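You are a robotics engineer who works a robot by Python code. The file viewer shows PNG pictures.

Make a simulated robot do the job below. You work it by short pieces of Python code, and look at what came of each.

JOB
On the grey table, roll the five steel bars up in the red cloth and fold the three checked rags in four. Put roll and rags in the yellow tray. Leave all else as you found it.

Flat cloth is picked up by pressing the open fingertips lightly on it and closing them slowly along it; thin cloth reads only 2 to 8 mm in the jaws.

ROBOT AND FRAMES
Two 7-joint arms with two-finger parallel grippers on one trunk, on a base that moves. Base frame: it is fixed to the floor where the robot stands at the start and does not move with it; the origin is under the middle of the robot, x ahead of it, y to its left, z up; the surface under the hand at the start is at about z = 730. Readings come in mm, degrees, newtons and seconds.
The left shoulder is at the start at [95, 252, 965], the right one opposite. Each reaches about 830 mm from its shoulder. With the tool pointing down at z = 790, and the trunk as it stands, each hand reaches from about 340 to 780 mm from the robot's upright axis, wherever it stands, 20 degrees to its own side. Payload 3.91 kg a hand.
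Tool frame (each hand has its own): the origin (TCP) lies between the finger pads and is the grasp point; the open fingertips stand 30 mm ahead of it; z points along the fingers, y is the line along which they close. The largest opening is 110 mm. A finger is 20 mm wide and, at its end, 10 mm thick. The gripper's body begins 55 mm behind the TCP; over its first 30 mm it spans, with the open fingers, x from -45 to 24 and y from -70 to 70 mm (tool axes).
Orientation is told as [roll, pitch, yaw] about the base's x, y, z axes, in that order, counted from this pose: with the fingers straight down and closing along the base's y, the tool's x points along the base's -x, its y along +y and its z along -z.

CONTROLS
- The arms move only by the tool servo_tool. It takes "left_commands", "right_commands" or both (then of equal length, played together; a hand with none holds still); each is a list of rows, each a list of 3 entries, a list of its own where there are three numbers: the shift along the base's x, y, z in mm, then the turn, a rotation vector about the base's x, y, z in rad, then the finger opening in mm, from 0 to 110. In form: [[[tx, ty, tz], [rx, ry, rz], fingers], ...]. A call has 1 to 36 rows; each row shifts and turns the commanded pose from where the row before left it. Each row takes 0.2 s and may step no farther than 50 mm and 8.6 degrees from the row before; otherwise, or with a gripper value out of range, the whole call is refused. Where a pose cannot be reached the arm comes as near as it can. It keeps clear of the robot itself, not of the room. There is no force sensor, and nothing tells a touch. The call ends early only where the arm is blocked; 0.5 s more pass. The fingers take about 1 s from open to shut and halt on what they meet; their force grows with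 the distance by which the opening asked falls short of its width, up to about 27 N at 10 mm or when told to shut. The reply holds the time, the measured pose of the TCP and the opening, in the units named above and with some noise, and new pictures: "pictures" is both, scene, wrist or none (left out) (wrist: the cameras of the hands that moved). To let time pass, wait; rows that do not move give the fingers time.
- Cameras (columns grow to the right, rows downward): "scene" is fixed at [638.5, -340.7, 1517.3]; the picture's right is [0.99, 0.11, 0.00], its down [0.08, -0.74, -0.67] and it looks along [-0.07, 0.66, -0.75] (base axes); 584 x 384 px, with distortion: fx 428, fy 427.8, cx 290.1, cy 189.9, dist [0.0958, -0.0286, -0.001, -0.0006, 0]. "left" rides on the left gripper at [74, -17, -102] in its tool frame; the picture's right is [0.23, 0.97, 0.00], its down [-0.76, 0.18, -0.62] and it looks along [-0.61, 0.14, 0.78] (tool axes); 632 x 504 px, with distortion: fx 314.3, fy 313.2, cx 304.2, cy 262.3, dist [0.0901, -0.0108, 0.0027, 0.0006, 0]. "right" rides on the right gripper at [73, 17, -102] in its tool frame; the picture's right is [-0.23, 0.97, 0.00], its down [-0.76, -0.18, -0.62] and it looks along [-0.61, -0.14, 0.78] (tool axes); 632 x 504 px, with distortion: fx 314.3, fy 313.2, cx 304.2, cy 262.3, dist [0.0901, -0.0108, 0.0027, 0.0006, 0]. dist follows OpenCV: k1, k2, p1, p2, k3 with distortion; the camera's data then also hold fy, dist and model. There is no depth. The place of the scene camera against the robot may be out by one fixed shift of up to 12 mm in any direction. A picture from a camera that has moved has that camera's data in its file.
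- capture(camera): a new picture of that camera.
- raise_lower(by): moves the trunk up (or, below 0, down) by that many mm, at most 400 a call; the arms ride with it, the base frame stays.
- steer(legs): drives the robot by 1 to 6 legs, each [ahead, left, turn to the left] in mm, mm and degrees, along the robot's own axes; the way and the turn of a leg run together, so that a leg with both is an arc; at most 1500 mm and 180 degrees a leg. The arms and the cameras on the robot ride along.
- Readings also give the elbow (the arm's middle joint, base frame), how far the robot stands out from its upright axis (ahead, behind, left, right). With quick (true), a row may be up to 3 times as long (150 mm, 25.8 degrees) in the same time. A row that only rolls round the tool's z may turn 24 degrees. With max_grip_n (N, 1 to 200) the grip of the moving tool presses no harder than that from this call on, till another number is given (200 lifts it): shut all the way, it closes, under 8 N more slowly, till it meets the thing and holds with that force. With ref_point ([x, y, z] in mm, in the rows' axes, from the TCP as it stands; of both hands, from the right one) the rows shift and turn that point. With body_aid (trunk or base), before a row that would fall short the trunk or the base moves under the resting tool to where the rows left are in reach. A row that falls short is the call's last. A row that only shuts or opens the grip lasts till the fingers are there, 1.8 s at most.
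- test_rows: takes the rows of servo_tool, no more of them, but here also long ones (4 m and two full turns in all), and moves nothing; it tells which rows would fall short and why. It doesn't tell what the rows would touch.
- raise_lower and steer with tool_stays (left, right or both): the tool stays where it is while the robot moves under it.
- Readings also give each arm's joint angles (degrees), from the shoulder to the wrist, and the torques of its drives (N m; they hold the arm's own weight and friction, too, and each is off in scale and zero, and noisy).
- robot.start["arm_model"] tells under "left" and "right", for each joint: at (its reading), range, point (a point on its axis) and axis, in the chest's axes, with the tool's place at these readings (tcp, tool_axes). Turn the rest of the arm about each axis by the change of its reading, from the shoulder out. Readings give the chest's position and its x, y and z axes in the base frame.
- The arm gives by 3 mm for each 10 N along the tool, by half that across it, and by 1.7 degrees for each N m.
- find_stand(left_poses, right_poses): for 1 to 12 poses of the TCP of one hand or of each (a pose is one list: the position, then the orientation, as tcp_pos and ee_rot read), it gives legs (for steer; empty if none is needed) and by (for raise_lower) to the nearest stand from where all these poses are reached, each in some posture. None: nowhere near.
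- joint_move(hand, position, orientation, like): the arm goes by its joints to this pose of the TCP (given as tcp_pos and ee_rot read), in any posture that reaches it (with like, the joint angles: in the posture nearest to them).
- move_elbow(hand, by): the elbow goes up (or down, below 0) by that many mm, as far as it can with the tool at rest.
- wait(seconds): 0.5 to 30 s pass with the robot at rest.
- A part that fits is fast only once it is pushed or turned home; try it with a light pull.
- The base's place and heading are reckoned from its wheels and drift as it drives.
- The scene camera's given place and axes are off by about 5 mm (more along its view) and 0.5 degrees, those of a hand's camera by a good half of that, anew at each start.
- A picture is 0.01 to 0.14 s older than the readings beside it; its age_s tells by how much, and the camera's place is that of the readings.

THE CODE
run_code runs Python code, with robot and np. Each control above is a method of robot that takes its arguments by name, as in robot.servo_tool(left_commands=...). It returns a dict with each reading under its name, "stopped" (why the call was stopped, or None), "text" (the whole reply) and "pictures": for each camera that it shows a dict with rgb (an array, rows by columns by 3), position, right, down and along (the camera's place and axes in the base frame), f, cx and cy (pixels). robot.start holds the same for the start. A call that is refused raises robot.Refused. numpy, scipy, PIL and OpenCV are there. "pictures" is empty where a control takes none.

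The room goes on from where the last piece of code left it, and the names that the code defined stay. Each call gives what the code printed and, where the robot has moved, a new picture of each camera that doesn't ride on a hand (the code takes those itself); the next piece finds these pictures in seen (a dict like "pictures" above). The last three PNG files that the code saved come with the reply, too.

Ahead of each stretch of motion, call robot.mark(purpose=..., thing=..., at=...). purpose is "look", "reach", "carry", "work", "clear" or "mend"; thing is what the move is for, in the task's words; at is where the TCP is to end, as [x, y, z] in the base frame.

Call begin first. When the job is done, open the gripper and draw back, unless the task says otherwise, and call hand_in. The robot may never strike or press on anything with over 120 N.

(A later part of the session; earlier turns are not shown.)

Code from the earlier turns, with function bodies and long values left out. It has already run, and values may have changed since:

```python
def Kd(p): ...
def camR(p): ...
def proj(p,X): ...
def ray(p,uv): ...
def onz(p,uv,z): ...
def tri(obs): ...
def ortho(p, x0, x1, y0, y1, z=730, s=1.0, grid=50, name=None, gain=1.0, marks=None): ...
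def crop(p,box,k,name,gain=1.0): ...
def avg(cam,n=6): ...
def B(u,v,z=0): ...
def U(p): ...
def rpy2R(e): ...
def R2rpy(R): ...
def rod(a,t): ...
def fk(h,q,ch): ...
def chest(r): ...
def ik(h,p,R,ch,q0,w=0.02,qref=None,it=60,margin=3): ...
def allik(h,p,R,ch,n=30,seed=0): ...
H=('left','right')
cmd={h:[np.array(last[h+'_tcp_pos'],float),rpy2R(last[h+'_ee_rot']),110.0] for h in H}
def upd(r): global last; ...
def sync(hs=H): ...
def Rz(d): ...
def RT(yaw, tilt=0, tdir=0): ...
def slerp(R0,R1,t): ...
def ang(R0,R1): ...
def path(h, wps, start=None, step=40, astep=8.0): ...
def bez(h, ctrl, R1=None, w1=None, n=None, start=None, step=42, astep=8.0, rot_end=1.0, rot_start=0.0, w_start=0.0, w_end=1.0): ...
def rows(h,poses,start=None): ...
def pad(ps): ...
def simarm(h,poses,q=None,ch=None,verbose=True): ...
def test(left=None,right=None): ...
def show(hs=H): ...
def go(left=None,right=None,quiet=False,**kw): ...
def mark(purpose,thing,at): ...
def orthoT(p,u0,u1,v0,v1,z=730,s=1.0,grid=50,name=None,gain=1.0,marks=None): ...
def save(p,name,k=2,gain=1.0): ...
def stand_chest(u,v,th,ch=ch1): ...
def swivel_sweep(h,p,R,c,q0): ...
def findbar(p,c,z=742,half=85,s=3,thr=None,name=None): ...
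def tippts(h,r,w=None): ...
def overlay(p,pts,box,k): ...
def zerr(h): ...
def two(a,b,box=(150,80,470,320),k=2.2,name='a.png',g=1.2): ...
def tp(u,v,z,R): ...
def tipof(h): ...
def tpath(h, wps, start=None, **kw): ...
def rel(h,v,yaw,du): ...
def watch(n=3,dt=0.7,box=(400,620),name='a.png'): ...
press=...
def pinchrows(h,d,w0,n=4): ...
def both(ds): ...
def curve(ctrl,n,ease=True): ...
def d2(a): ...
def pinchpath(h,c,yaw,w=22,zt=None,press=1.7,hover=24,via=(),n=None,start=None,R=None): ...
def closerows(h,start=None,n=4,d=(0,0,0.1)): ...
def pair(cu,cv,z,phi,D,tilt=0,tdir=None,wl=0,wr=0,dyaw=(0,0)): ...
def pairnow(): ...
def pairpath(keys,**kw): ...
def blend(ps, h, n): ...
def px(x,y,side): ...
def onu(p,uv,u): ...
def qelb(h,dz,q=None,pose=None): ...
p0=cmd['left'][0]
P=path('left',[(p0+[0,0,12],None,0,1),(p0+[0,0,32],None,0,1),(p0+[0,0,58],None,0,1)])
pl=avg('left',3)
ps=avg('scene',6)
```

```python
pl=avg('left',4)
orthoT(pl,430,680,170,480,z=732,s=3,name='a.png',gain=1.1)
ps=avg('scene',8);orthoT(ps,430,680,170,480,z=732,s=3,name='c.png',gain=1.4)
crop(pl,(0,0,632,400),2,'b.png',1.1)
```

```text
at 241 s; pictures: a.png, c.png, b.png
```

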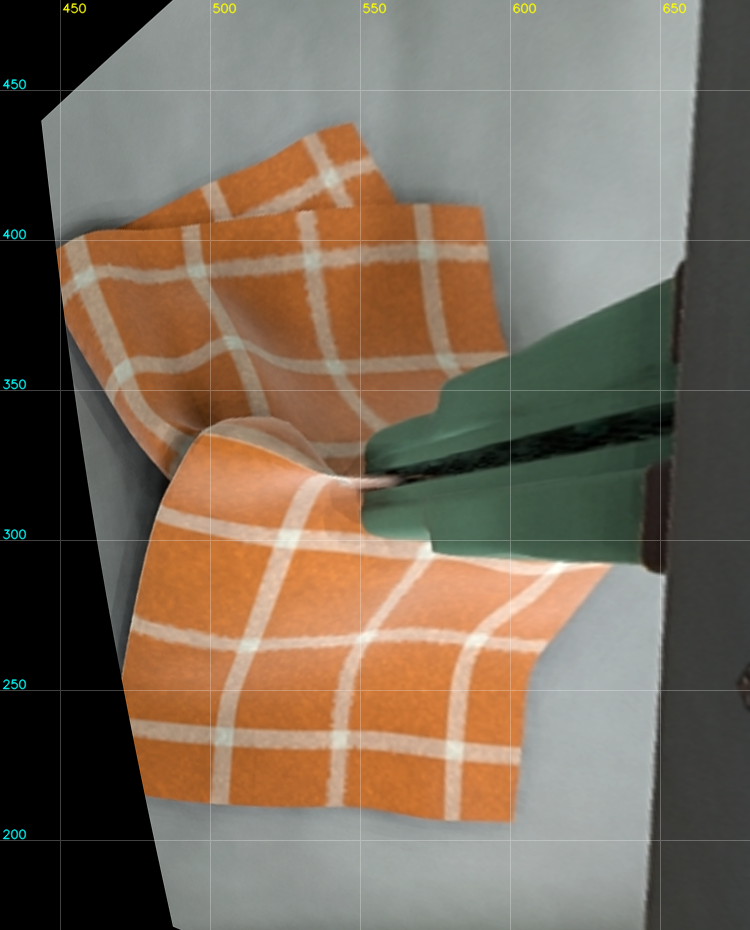

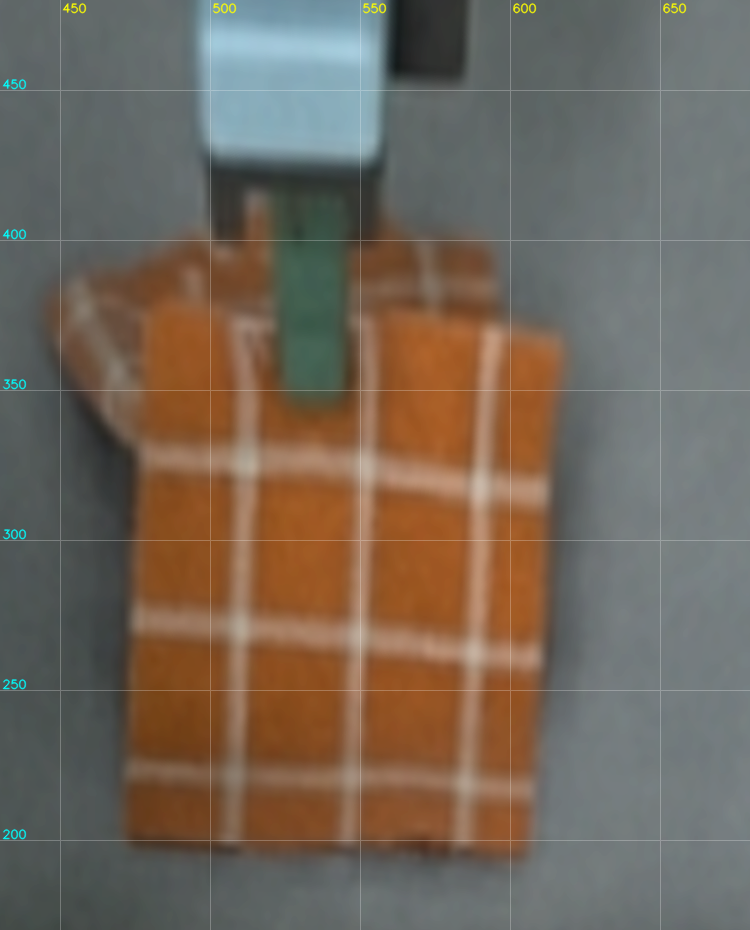

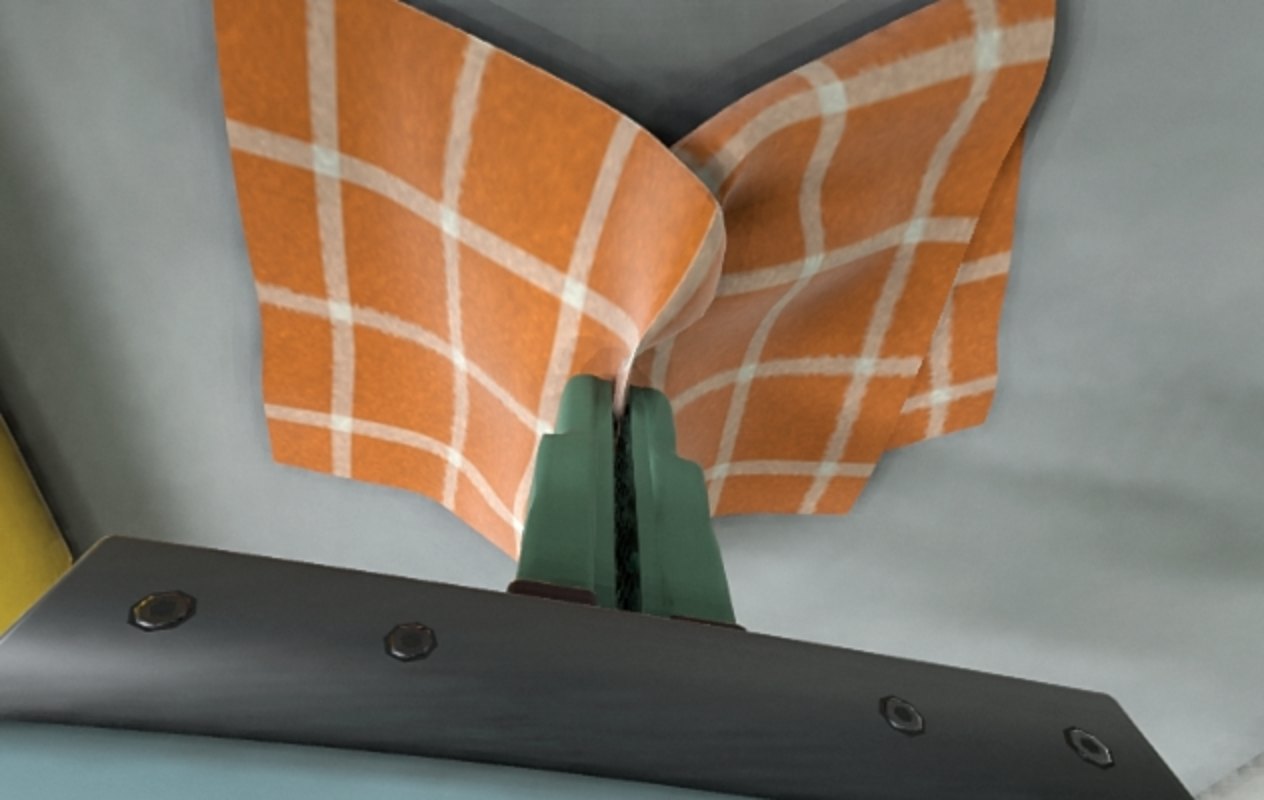

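```python
p0=cmd['left'][0]
L=path('left',[(p0+[0,0,-22],None,0,1),(p0+[0,0,-42],None,0,1),(p0+[0,0,-48],None,14,1),(p0+[0,0,-46],None,30,1)])
L+=bez('left',[p0+[0,0,5],B(500,360,835),B(466,392,815)],RT(-85),42,n=12,start=L[-1],rot_start=0.12)
Rr=bez('right',[B(640,30,930),B(500,190,890),B(482,212,830)],RT(88),42,n=16)
ok=test(L,Rr); q,E,_=simarm('left',L,verbose=False); print(E[:,1].round(0))
```

```text
sim left q end [ 87.3  53.4 -72.4 122.6  70.  -92.7 -38.6] elbow end [ 233.8  595.2 1001. ] max v 595 min z 935 err 0.1
 sim right q end [ 116.2    3.2 -102.8  104.4   83.9  -78.2   33.5] elbow end [ 613.6  -59.2 1086.1] max v -59 min z 1086 err 0.0
 test 16 rows: every row is in reach
[523. 520. 520. 520. 522. 525. 531. 537. 546. 554. 563. 571. 578. 584. 590. 595.]
at 241 s; pictures: scene
```

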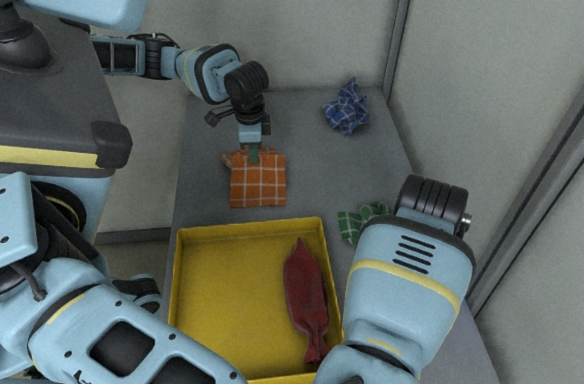

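```python
mark('mend','orange rag, ends of the first fold',L[-1][0]); go(L,Rr)
pl=avg('left',3); pr=avg('right',3)
orthoT(pl,420,660,260,480,z=734,s=3.2,name='a.png',gain=1.1)
orthoT(pr,420,660,150,370,z=734,s=3.2,name='b.png',gain=1.1)
two(pl,pr,box=(60,20,560,340),k=1.7,name='c.png',g=1.1)
```

```text
t 245.2
left uvz [465.1 390.5 815. ] err [-0.9 -1.5  0. ] 0.2deg w 42.0 q [ 86.7  53.4 -72.3 122.9  69.5 -92.5 -38.4] elb [ 233.1  595.2 1000.8] tq [11.44, 2.38, 7.89, 1.99]
right uvz [482.4 211.8 829.8] err [ 0.4 -0.2 -0.2] 0.2deg w 42.9 q [ 115.4    3.2 -102.5  104.1   83.4  -78.7   33.3] elb [ 613.2  -59.3 1083.8] tq [22.36, -1.21, 8.67, 0.61]
at 245 s; pictures: scene, a.png, b.png, c.png
```

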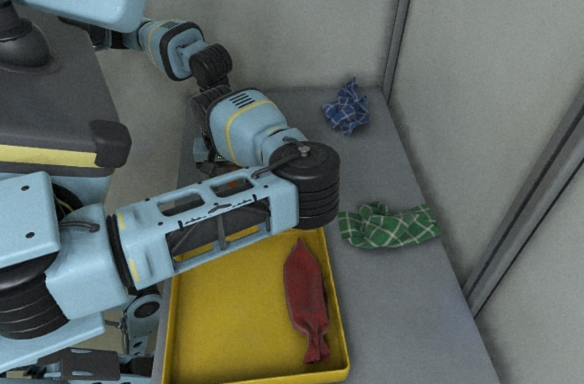

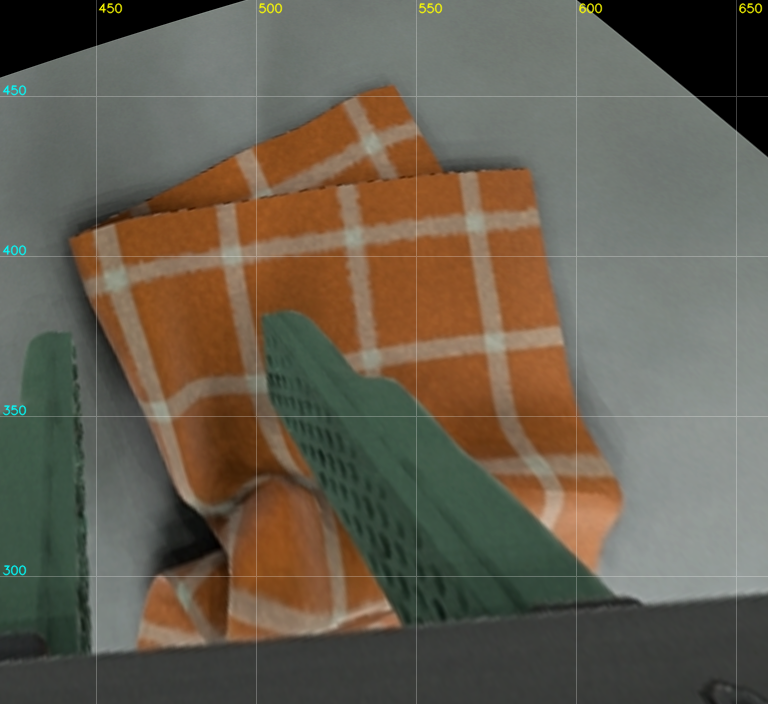

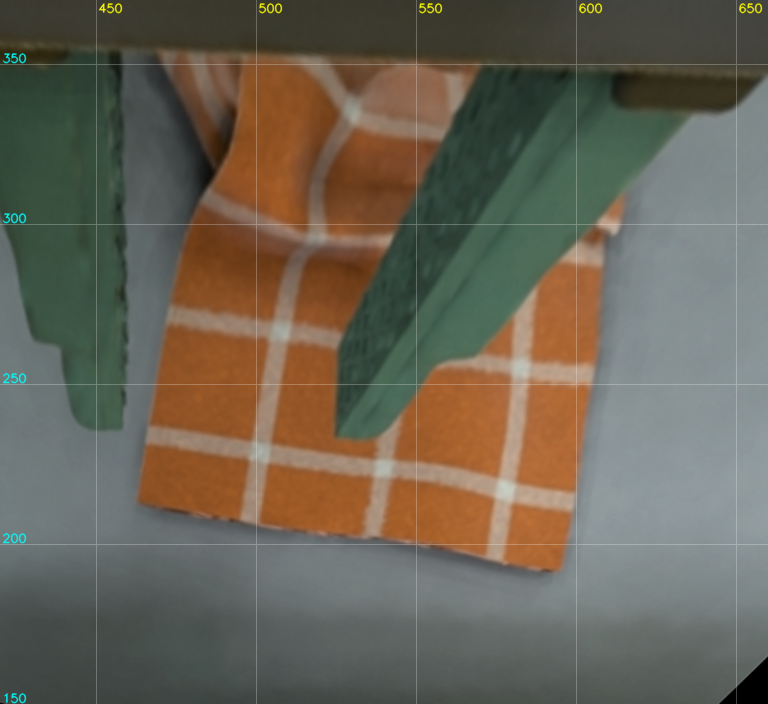

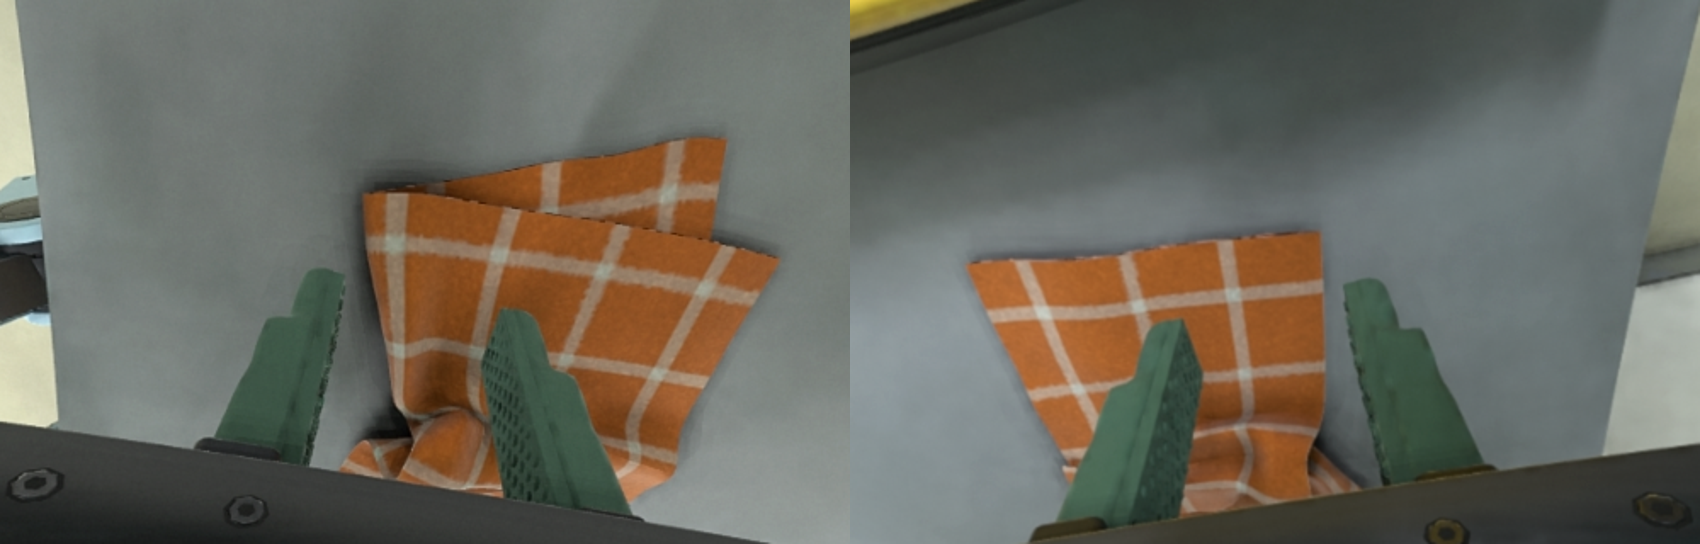

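```python
RL=RT(-78); RR=RT(80.5)
def down(h,cpt,R,w,zl,n0=2):
    return path(h,[(tp(*cpt,756,R),R,w,n0),(None,None,w,1),(tp(*cpt,738,R),R,w,1),(tp(*cpt,zl,R),R,w,1),(None,None,w,1)])
L=down('left',(464.6,394.5),RL,50,729.3); Rr=down('right',(476.1,226.2),RR,43,728.5)
mark('mend','orange rag, ends of the first fold',L[-1][0])
if test(L,Rr):
    go(L,Rr); print(zerr('left'),zerr('right'))
    press(['left','right'])
    go(closerows('left',n=7,d=B(-14.6,-3.1,-0.3)),closerows('right',n=7,d=B(-6,-4,-0.3)))
    pl=avg('left',3); pr=avg('right',3)
    two(pl,pr,box=(140,60,500,300),k=2.4,name='c.png',g=1.1)
```

```text
sim left q end [ 81.3  52.4 -74.9 118.2  63.1 -86.9 -33.9] elbow end [226.1 588.  979.5] max v 593 min z 980 err 0.0
 sim right q end [ 108.3   -0.6 -108.    96.6   76.8  -73.9   39.7] elbow end [ 598.5  -41.8 1040.4] max v -42 min z 1040 err 0.0
 test 6 rows: every row is in reach
t 246.7
left uvz [463.9 393.8 761.2] err [-0.7 -0.7  1.9] 0.3deg w 49.8 q [ 81.2  52.5 -74.6 118.7  63.  -87.2 -33.9] elb [225.6 588.7 979. ] tq [9.51, 3.2, 5.87, 2.32]
right uvz [476.1 226.4 760.7] err [-0.   0.2  2.2] 0.4deg w 42.9 q [ 108.8   -0.8 -108.    96.6   77.2  -74.1   39.7] elb [ 598.6  -39.9 1042.9] tq [20.11, -1.67, 7.36, 1.34]
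1.900000000000091 2.2000000000000455
t 248.4
left uvz [449.8 390.6 761.5] err [-0.2 -0.8  2.5] 0.6deg w 4.2 q [ 80.2  54.2 -74.7 121.9  62.  -87.  -32.3] elb [216.  592.2 980. ] tq [8.59, 4.11, 5.26, 2.35]
right uvz [471.3 223.3 760.9] err [1.2 1.1 2.7] 0.4deg w 0.0 q [ 108.7   -0.6 -108.1   97.9   76.7  -74.2   40.8] elb [ 599.4  -41.3 1041.9] tq [18.29, -2.17, 6.65, 1.04]
at 248 s; pictures: scene, c.png
```

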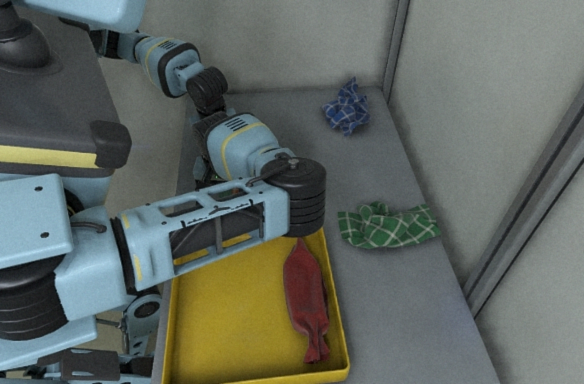

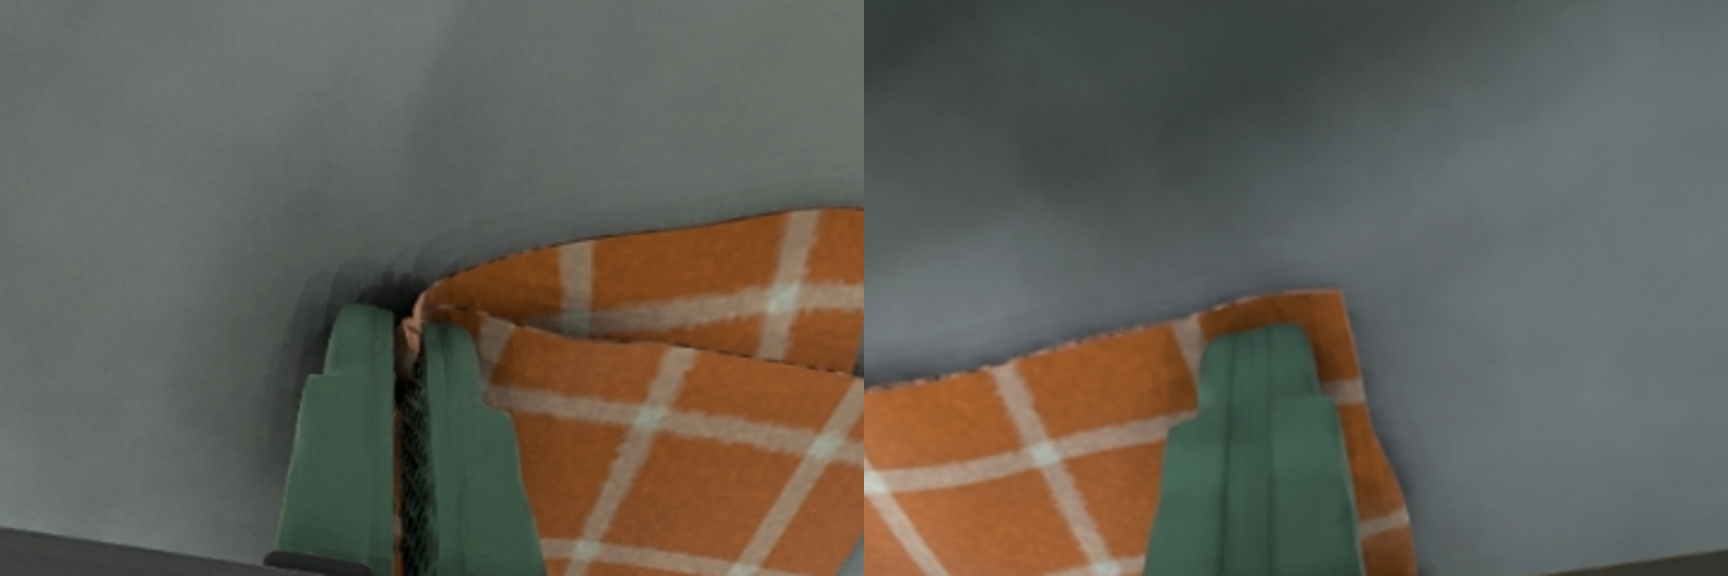

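```python
pL=U(cmd['left'][0]); pR=U(cmd['right'][0]); print(pL,pR)
L=path('left',[(B(450.5,395,763.5),RT(-79),0,1),(B(456,438,764),RT(-90),0,4),(None,None,0,1)])
Rr=path('right',[(B(470,220,pR[2]+0.8),RT(81),0,1),(B(468,192,pR[2]+0.8),RT(88),0,4),(None,None,0,1)])
for dz in (0,-30,-50):
    q,e,er=qelb('left',dz); print(dz,q,e); simarm('left',L,q=q)
```

```text
[450.  391.4 759. ] [470.1 222.2 758.2]
0 [ 80.2  54.2 -74.7 121.9  62.  -87.  -32.3] [215.5 591.6 980.1]
 sim left q end [ 82.2  58.7 -74.6 117.3  66.  -83.9 -52.1] elbow end [199.  603.  998.6] max v 603 min z 982 err 0.1
-30 [ 70.5  51.9 -62.9 121.9  58.8 -92.8 -35.6] [204.  579.6 950.1]
 sim left q end [ 72.5  56.6 -62.5 117.3  63.  -89.3 -54.7] elbow end [189.9 593.4 971.2] max v 593 min z 952 err 0.1
-50 [ 64.6  49.7 -55.6 121.9  56.4 -96.8 -38.1] [197.1 569.  930.1]
 sim left q end [ 66.6  54.6 -55.  117.3  60.7 -93.  -56.7] elbow end [184.6 585.  952.6] max v 585 min z 932 err 0.1
at 248 s; pictures: none, as the robot has not moved
```

```python
mark('mend','orange rag, straighten the strip',L[-1][0])
r=robot.move_elbow(hand='left',by=-30); upd(r); show(['left'])
if test(L,Rr):
    go(L,Rr)
    pl=avg('left',3); pr=avg('right',3)
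    two(pl,pr,box=(20,60,620,360),k=1.5,name='c.png',g=1.1)
    orthoT(pl,420,660,330,500,z=732,s=3.2,name='a.png',gain=1.1)
    orthoT(pr,420,660,130,300,z=732,s=3.2,name='b.png',gain=1.1)
```

```text
left uvz [450.  390.6 761.6] err [ 0.  -0.8  2.6] 0.5deg w 4.2 q [ 72.6  52.4 -65.4 121.8  59.6 -91.7 -34.8] elb [207.1 582.9 955.9] tq [7.87, 3.92, 5.07, 2.03]
 sim left q end [ 74.6  57.1 -65.  117.2  63.7 -88.2 -54.2] elbow end [191.8 595.7 977.2] max v 596 min z 959 err 0.1
 sim right q end [ 109.6    3.6 -109.9  104.8   75.2  -73.    36.5] elbow end [ 609.3  -64.6 1046.1] max v -44 min z 1041 err 0.1
 test 6 rows: every row is in reach
t 250.9
left uvz [454.9 437.2 764.5] err [-1.1 -0.8  0.5] 0.1deg w 3.6 q [ 74.3  57.2 -64.7 117.6  63.6 -88.3 -54.1] elb [191.4 596.1 976. ] tq [11.47, 5.46, 7.47, 2.29]
right uvz [468.3 193.3 761.1] err [0.3 1.3 2.1] 0.4deg w 0.0 q [ 109.5    3.9 -109.4  105.1   74.8  -73.2   36.7] elb [ 610.   -65.5 1046. ] tq [18.99, -0.78, 6.09, 1.5]
at 251 s; pictures: scene, c.png, a.png, b.png
```

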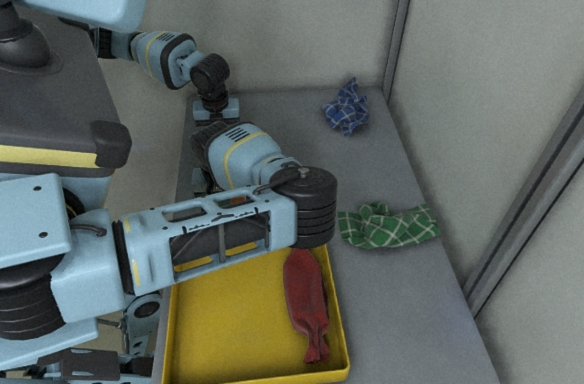

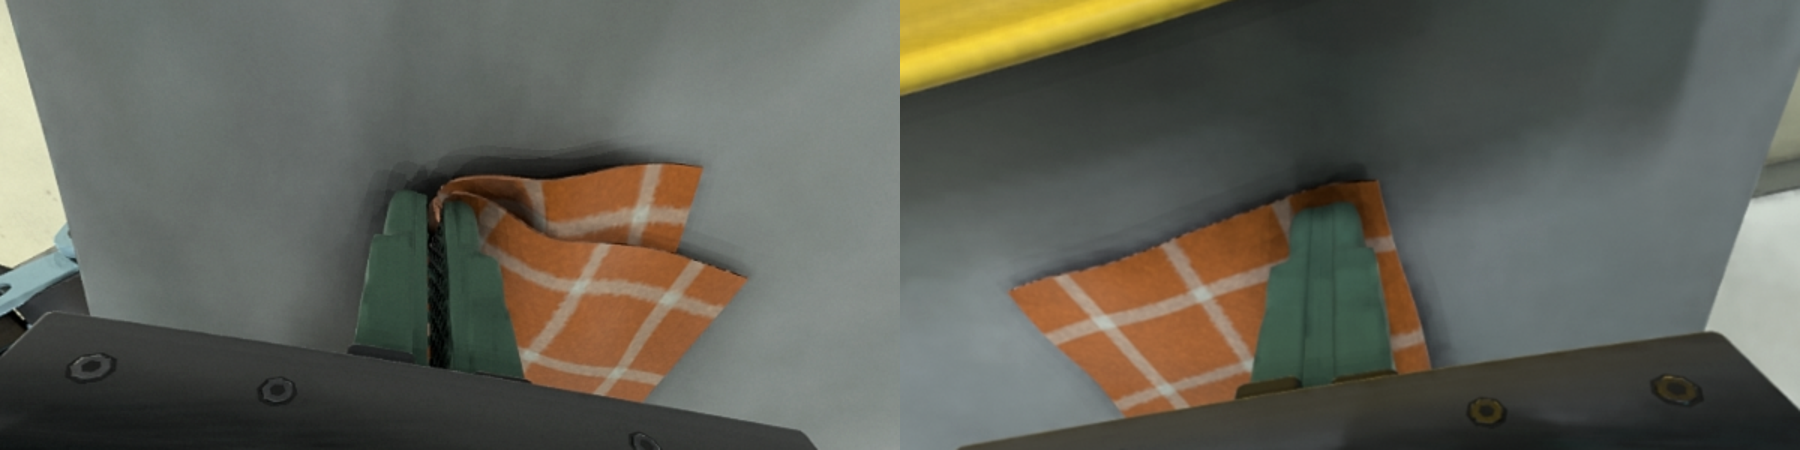

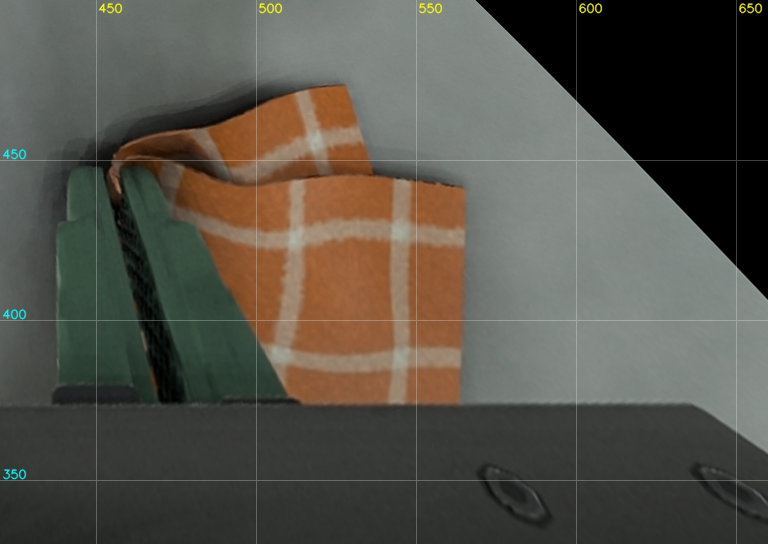

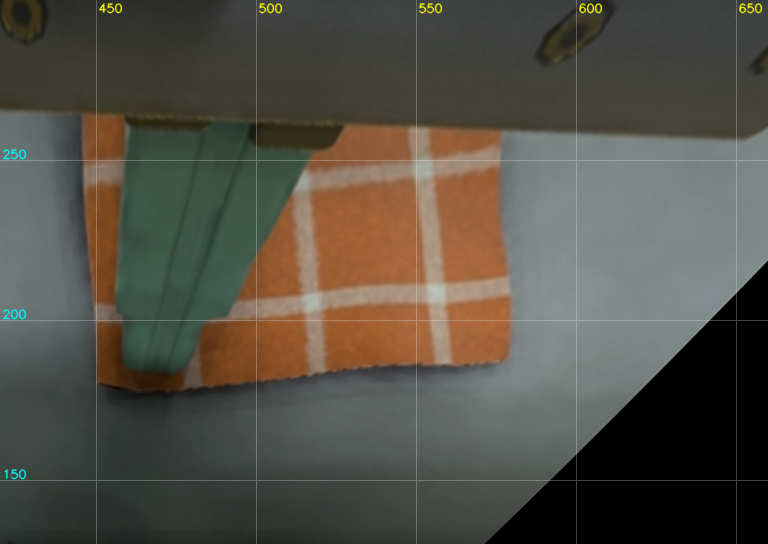

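```python
R=RT(-90)
L=path('left',[(B(452,438,762),R,10,1),(B(446,438,761.5),R,22,1),(B(444,438,764),R,26,1),(B(444,438,790),R,26,1)])
L+=bez('left',[B(450,436,815),B(500,428,825),B(535,422,812)],R,0,n=4,start=L[-1],w_start=0.2)
mark('mend','orange rag, smooth the top layer',L[-1][0])
if test(L):
    go(L)
    pl=avg('left',3)
    crop(pl,(20,40,620,360),2,'c.png',1.1)
    orthoT(pl,400,640,280,500,z=732,s=3.2,name='a.png',gain=1.1)
```

```text
sim left q end [ 84.3  45.2 -63.3 106.   67.3 -96.8 -55.7] elbow end [266.3 571.8 977. ] max v 603 min z 977 err 0.1
 test 8 rows: every row is in reach
t 252.9
left uvz [533.3 420.7 811.9] err [-1.7 -1.3 -0.1] 0.2deg w 0.0 q [ 83.8  45.  -62.8 106.3  67.  -97.4 -55.6] elb [265.8 571.2 974.9] tq [13.75, 2.76, 8.1, 2.28]
at 253 s; pictures: scene, c.png, a.png
```

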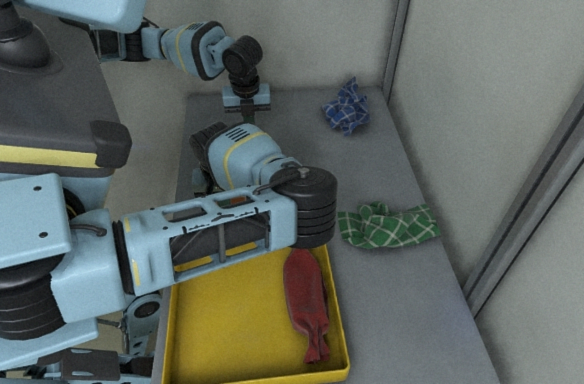

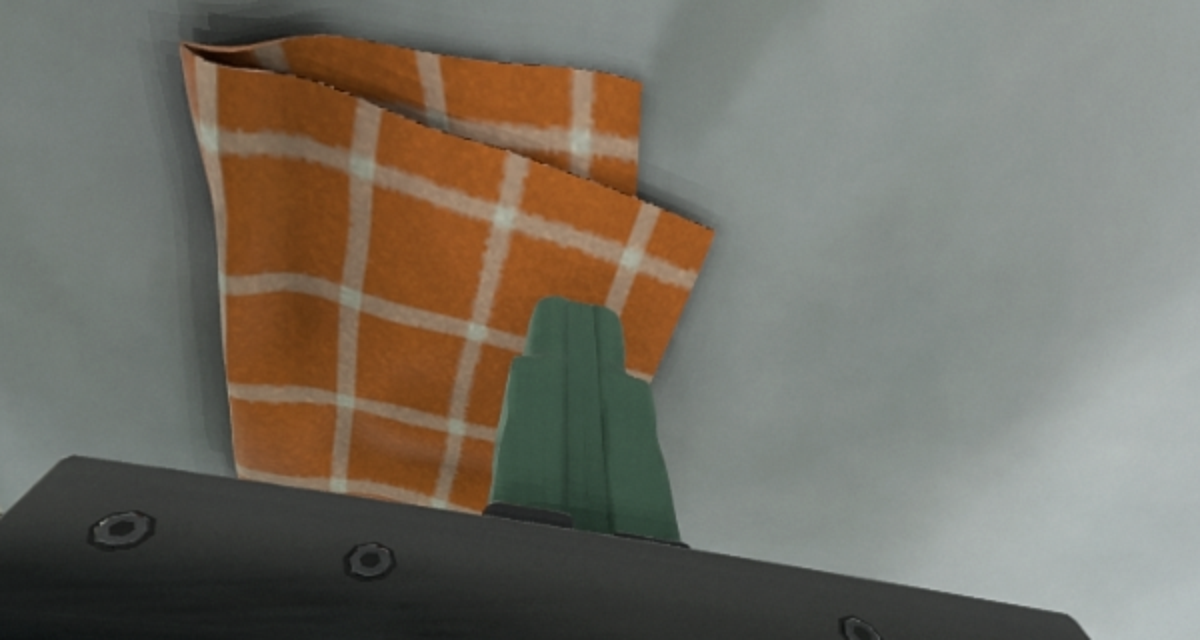

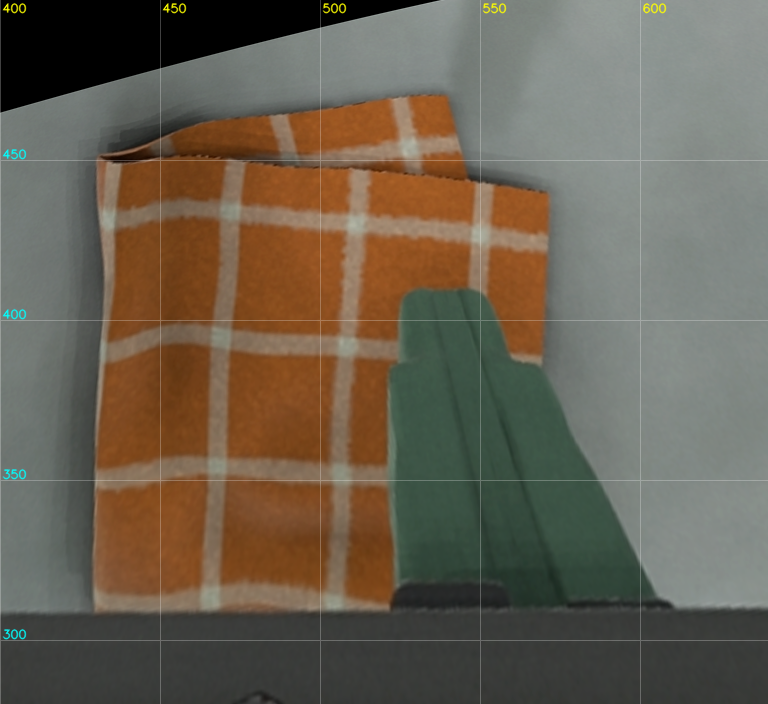

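```python
R=RT(-90); R2=RT(-82)
L=path('left',[(B(531,420,785),R,0,1),(B(531,420,768),R,0,1),(B(531,420,759.8),R,0,1),(None,None,0,1),(B(510,439,759.8),R2,0,4),(None,None,0,1)])
if test(L):
    go(L); print(zerr('left'))
    pl=avg('left',3)
    crop(pl,(20,40,620,360),2,'c.png',1.1)
    orthoT(pl,400,640,350,500,z=732,s=3.2,name='a.png',gain=1.1)
```

```text
sim left q end [ 77.1  48.7 -63.5 106.2  62.9 -90.6 -50.5] elbow end [234.  576.6 960.2] max v 577 min z 956 err 0.1
 test 9 rows: every row is in reach
t 254.9
left uvz [509.6 437.7 761.5] err [-0.4 -1.3  1.7] 0.4deg w 0.0 q [ 78.1  49.  -64.6 106.5  63.4 -90.3 -50.4] elb [234.6 578.3 963.1] tq [10.59, 4.81, 6.47, 1.87]
1.7000000000000455
at 255 s; pictures: scene, c.png, a.png
```

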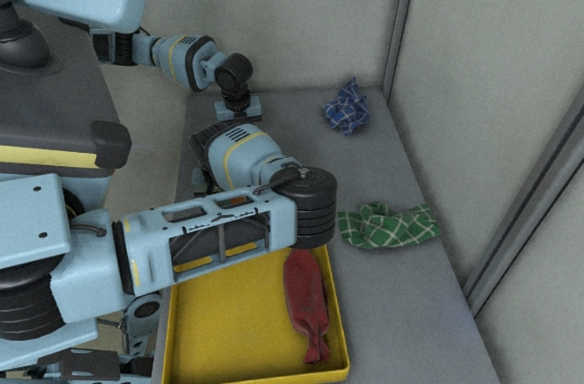

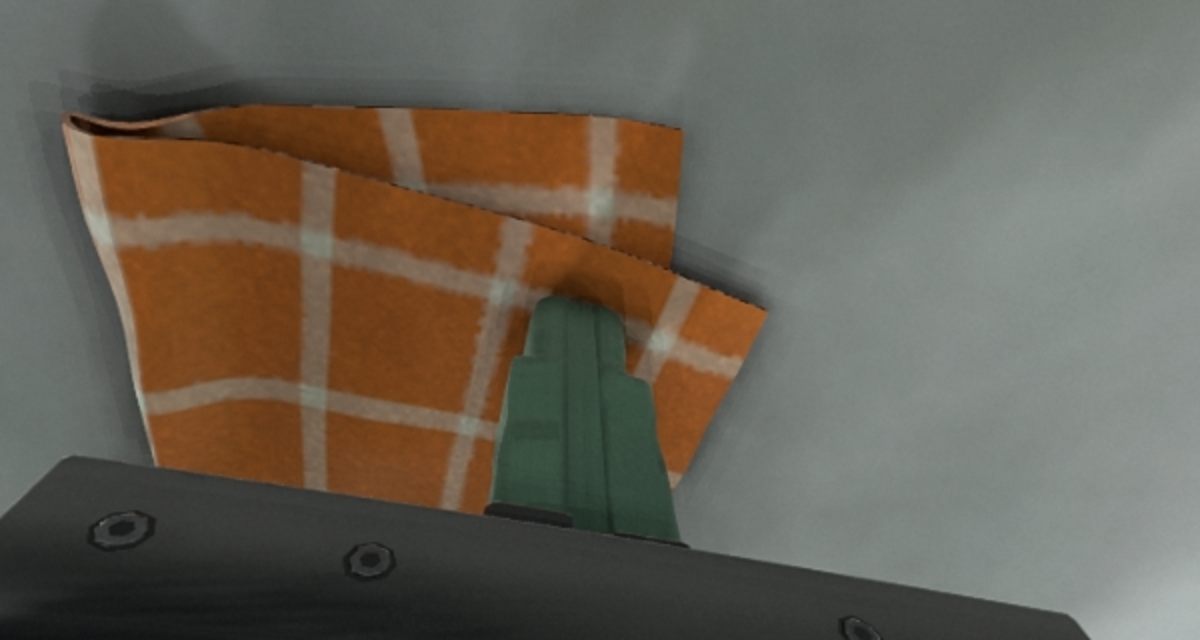

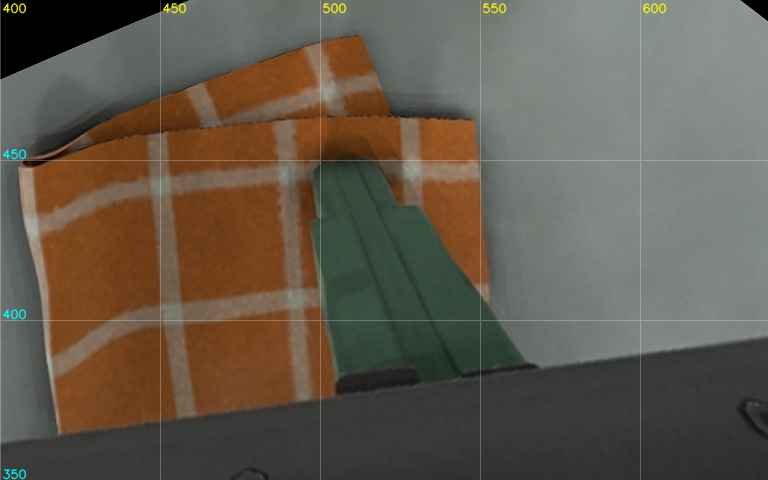

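```python
pL=cmd['left'][0]; pR=cmd['right'][0]
L=path('left',[(pL+[0,0,14],None,0,1),(B(511,447,800),RT(-87),50,4)])
Rr=path('right',[(pR+[0,0,14],None,0,1)]); Rr+=bez('right',[pR+[0,0,50],B(520,196,812),B(541,198,800)],RT(93),50,n=4,start=Rr[-1])
mark('mend','orange rag, far corners of the top layer',L[-1][0])
if test(L,Rr):
    go(L,Rr)
    pl=avg('left',3); pr=avg('right',3)
    two(pl,pr,box=(20,40,620,360),k=1.5,name='c.png',g=1.1)
    orthoT(pl,400,640,330,510,z=732,s=3.2,name='a.png',gain=1.1)
    orthoT(pr,400,640,140,320,z=732,s=3.2,name='b.png',gain=1.1)
```

```text
sim left q end [ 81.6  50.8 -62.9 108.4  67.5 -93.9 -55.1] elbow end [235.5 585.9 980.9] max v 586 min z 968 err 0.1
 sim right q end [ 114.2    8.2 -105.5   98.6   82.6  -74.8   18.5] elbow end [ 621.6  -87.8 1074.2] max v -66 min z 1053 err 0.0
 test 5 rows: every row is in reach
t 256.4
left uvz [510.4 446.1 799.8] err [-0.6 -0.9 -0.2] 0.3deg w 50.1 q [ 81.5  50.7 -62.9 108.7  67.3 -94.2 -55. ] elb [236.3 586.2 979.9] tq [12.32, 3.95, 8.2, 2.77]
right uvz [542.4 198.  800.3] err [1.4 0.  0.3] 0.2deg w 49.8 q [ 113.9    8.4 -105.2   98.5   82.6  -75.    18.1] elb [ 621.7  -88.6 1073.1] tq [24.03, -0.25, 9.14, 0.66]
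at 256 s; pictures: scene, c.png, a.png, b.png
```

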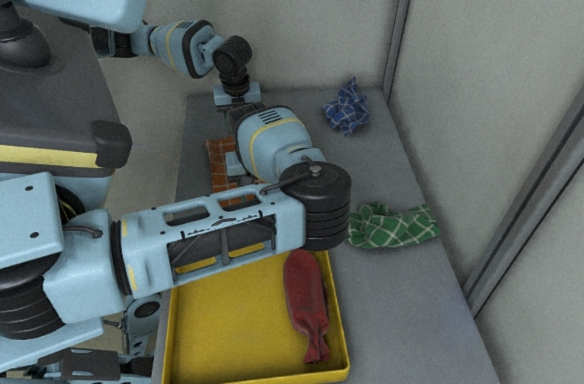

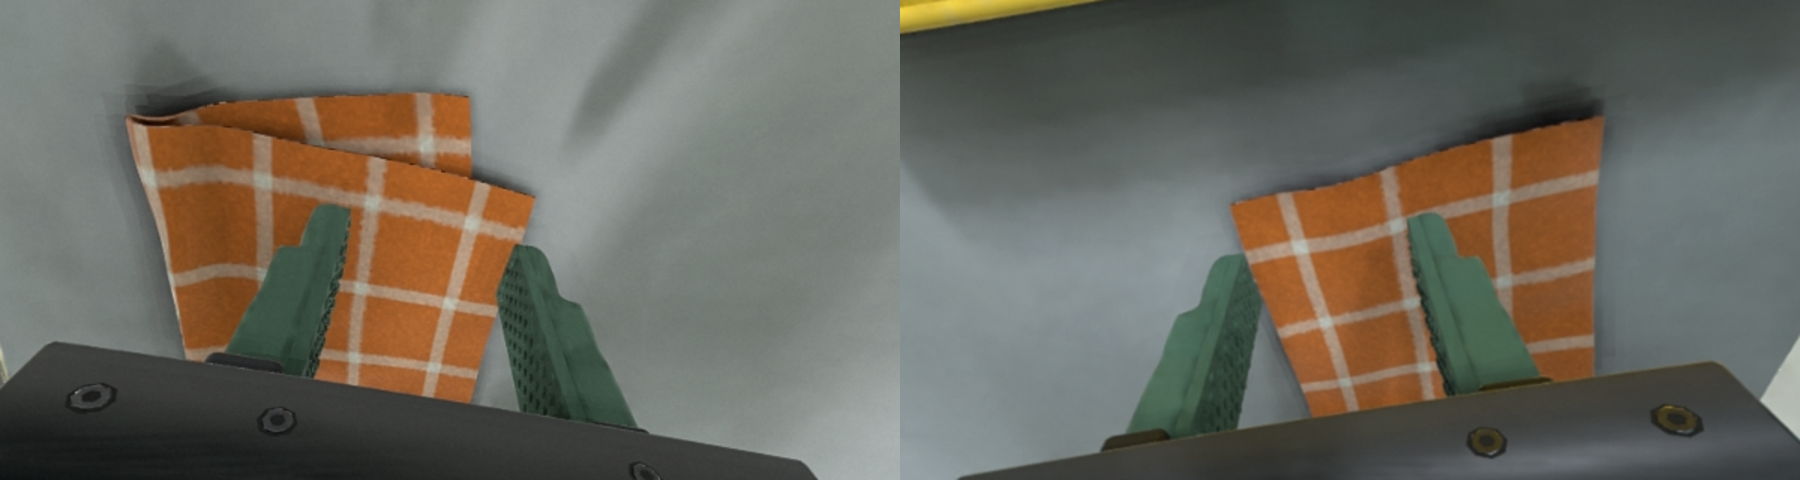

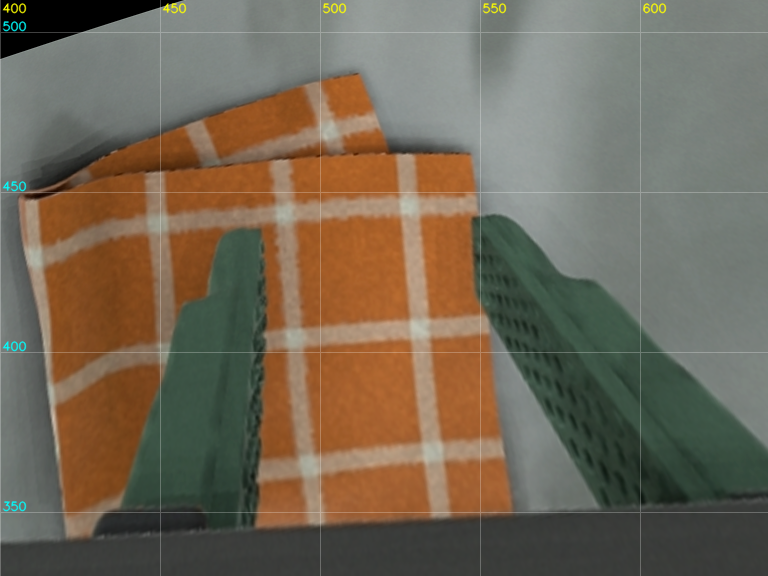

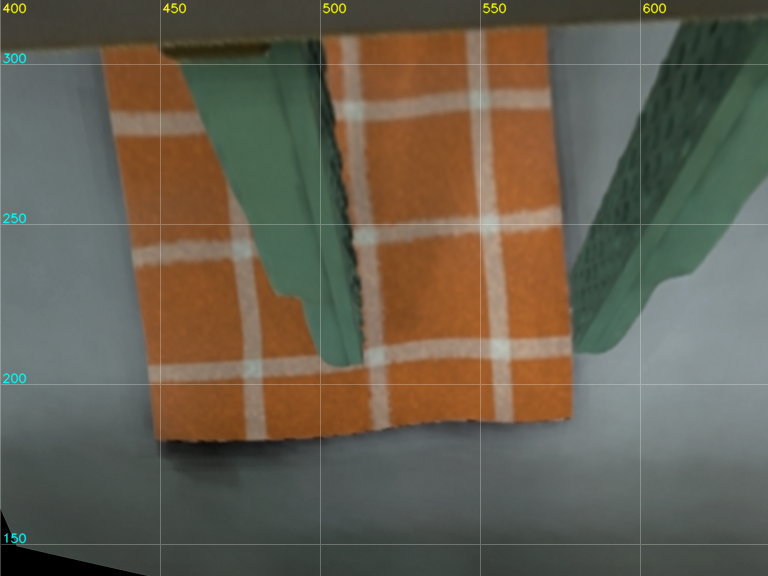

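```python
RL=RT(-86,1,180); RR=RT(93,0.5,180)
def down2(h,cpt,R,w,zl):
    return path(h,[(tp(*cpt,752,R),R,w,1),(tp(*cpt,738,R),R,w,1),(tp(*cpt,zl,R),R,w,1),(None,None,w,1)])
L=down2('left',(510.5,448.5),RL,52,729.0); Rr=down2('right',(539.5,201),RR,52,728.4)
mark('mend','orange rag, far corners of the top layer',L[-1][0])
go(L,Rr); press(['left','right'])
go(closerows('left',n=7,d=B(0,-7.5,-0.3)),closerows('right',n=7,d=B(0,-7.5,-0.3)))
pl=avg('left',3); pr=avg('right',3)
two(pl,pr,box=(140,60,500,300),k=2.4,name='c.png',g=1.1)
```

```text
t 257.4
left uvz [509.5 447.2 760.9] err [-1.6 -1.3  1.9] 0.2deg w 51.9 q [ 78.4  49.3 -64.6 104.9  64.2 -90.6 -55.5] elb [234.8 579.3 965.9] tq [11.41, 3.96, 6.41, 2.32]
right uvz [539.8 201.2 760.6] err [-0.   0.2  2.2] 0.2deg w 51.9 q [ 110.4    6.7 -108.3   94.7   80.   -71.6   17.2] elb [ 616.2  -80.1 1052.1] tq [21.2, -0.36, 7.81, 0.15]
t 259.1
left uvz [510.1 440.4 761.1] err [-1.  -0.6  2.4] 0.2deg w 11.1 q [ 78.3  48.7 -64.7 105.5  63.9 -91.  -54.5] elb [237.7 576.9 964.1] tq [11.19, 2.6, 6.1, 2.7]
right uvz [540.7 194.7 760.9] err [1.  1.2 2.8] 0.4deg w 4.5 q [ 110.5    8.  -108.3   96.3   79.4  -71.4   17.4] elb [ 618.6  -87.9 1052. ] tq [21.11, -0.4, 7.56, 1.27]
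at 259 s; pictures: scene, c.png
```

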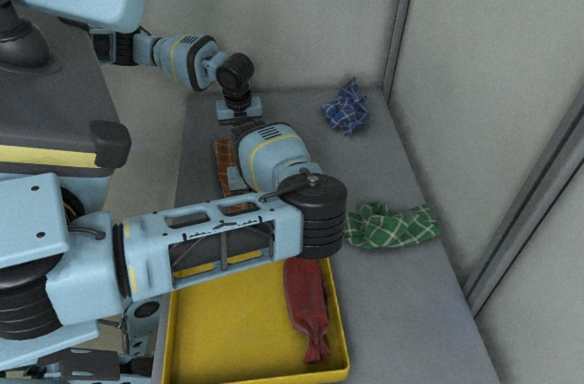

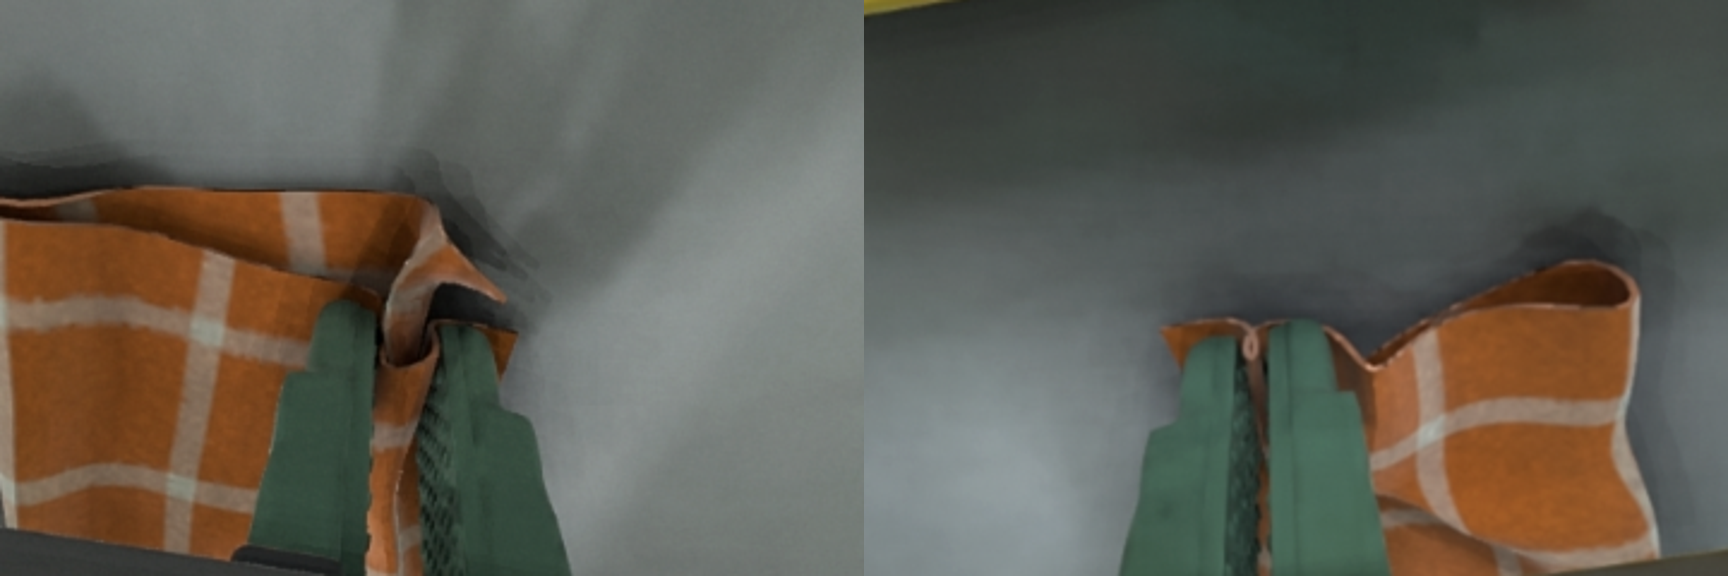

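```python
r=robot.wait(seconds=0.5); upd(r); show(H)
pl=avg('left',3); pr=avg('right',3)
two(pl,pr,box=(240,120,400,280),k=5.4,name='c.png',g=1.3)
```

```text
left uvz [510.  440.3 761.1] err [-1.  -0.7  2.4] 0.2deg w 11.1 q [ 78.3  48.7 -64.7 105.5  63.9 -91.  -54.5] elb [237.7 576.9 964.1] tq [10.94, 2.84, 6.23, 2.54]
right uvz [540.7 194.6 760.9] err [0.9 1.1 2.8] 0.4deg w 4.5 q [ 110.5    8.  -108.3   96.3   79.4  -71.4   17.4] elb [ 618.6  -87.9 1052. ] tq [20.94, -0.32, 6.96, 1.14]
at 260 s; pictures: scene, c.png
```

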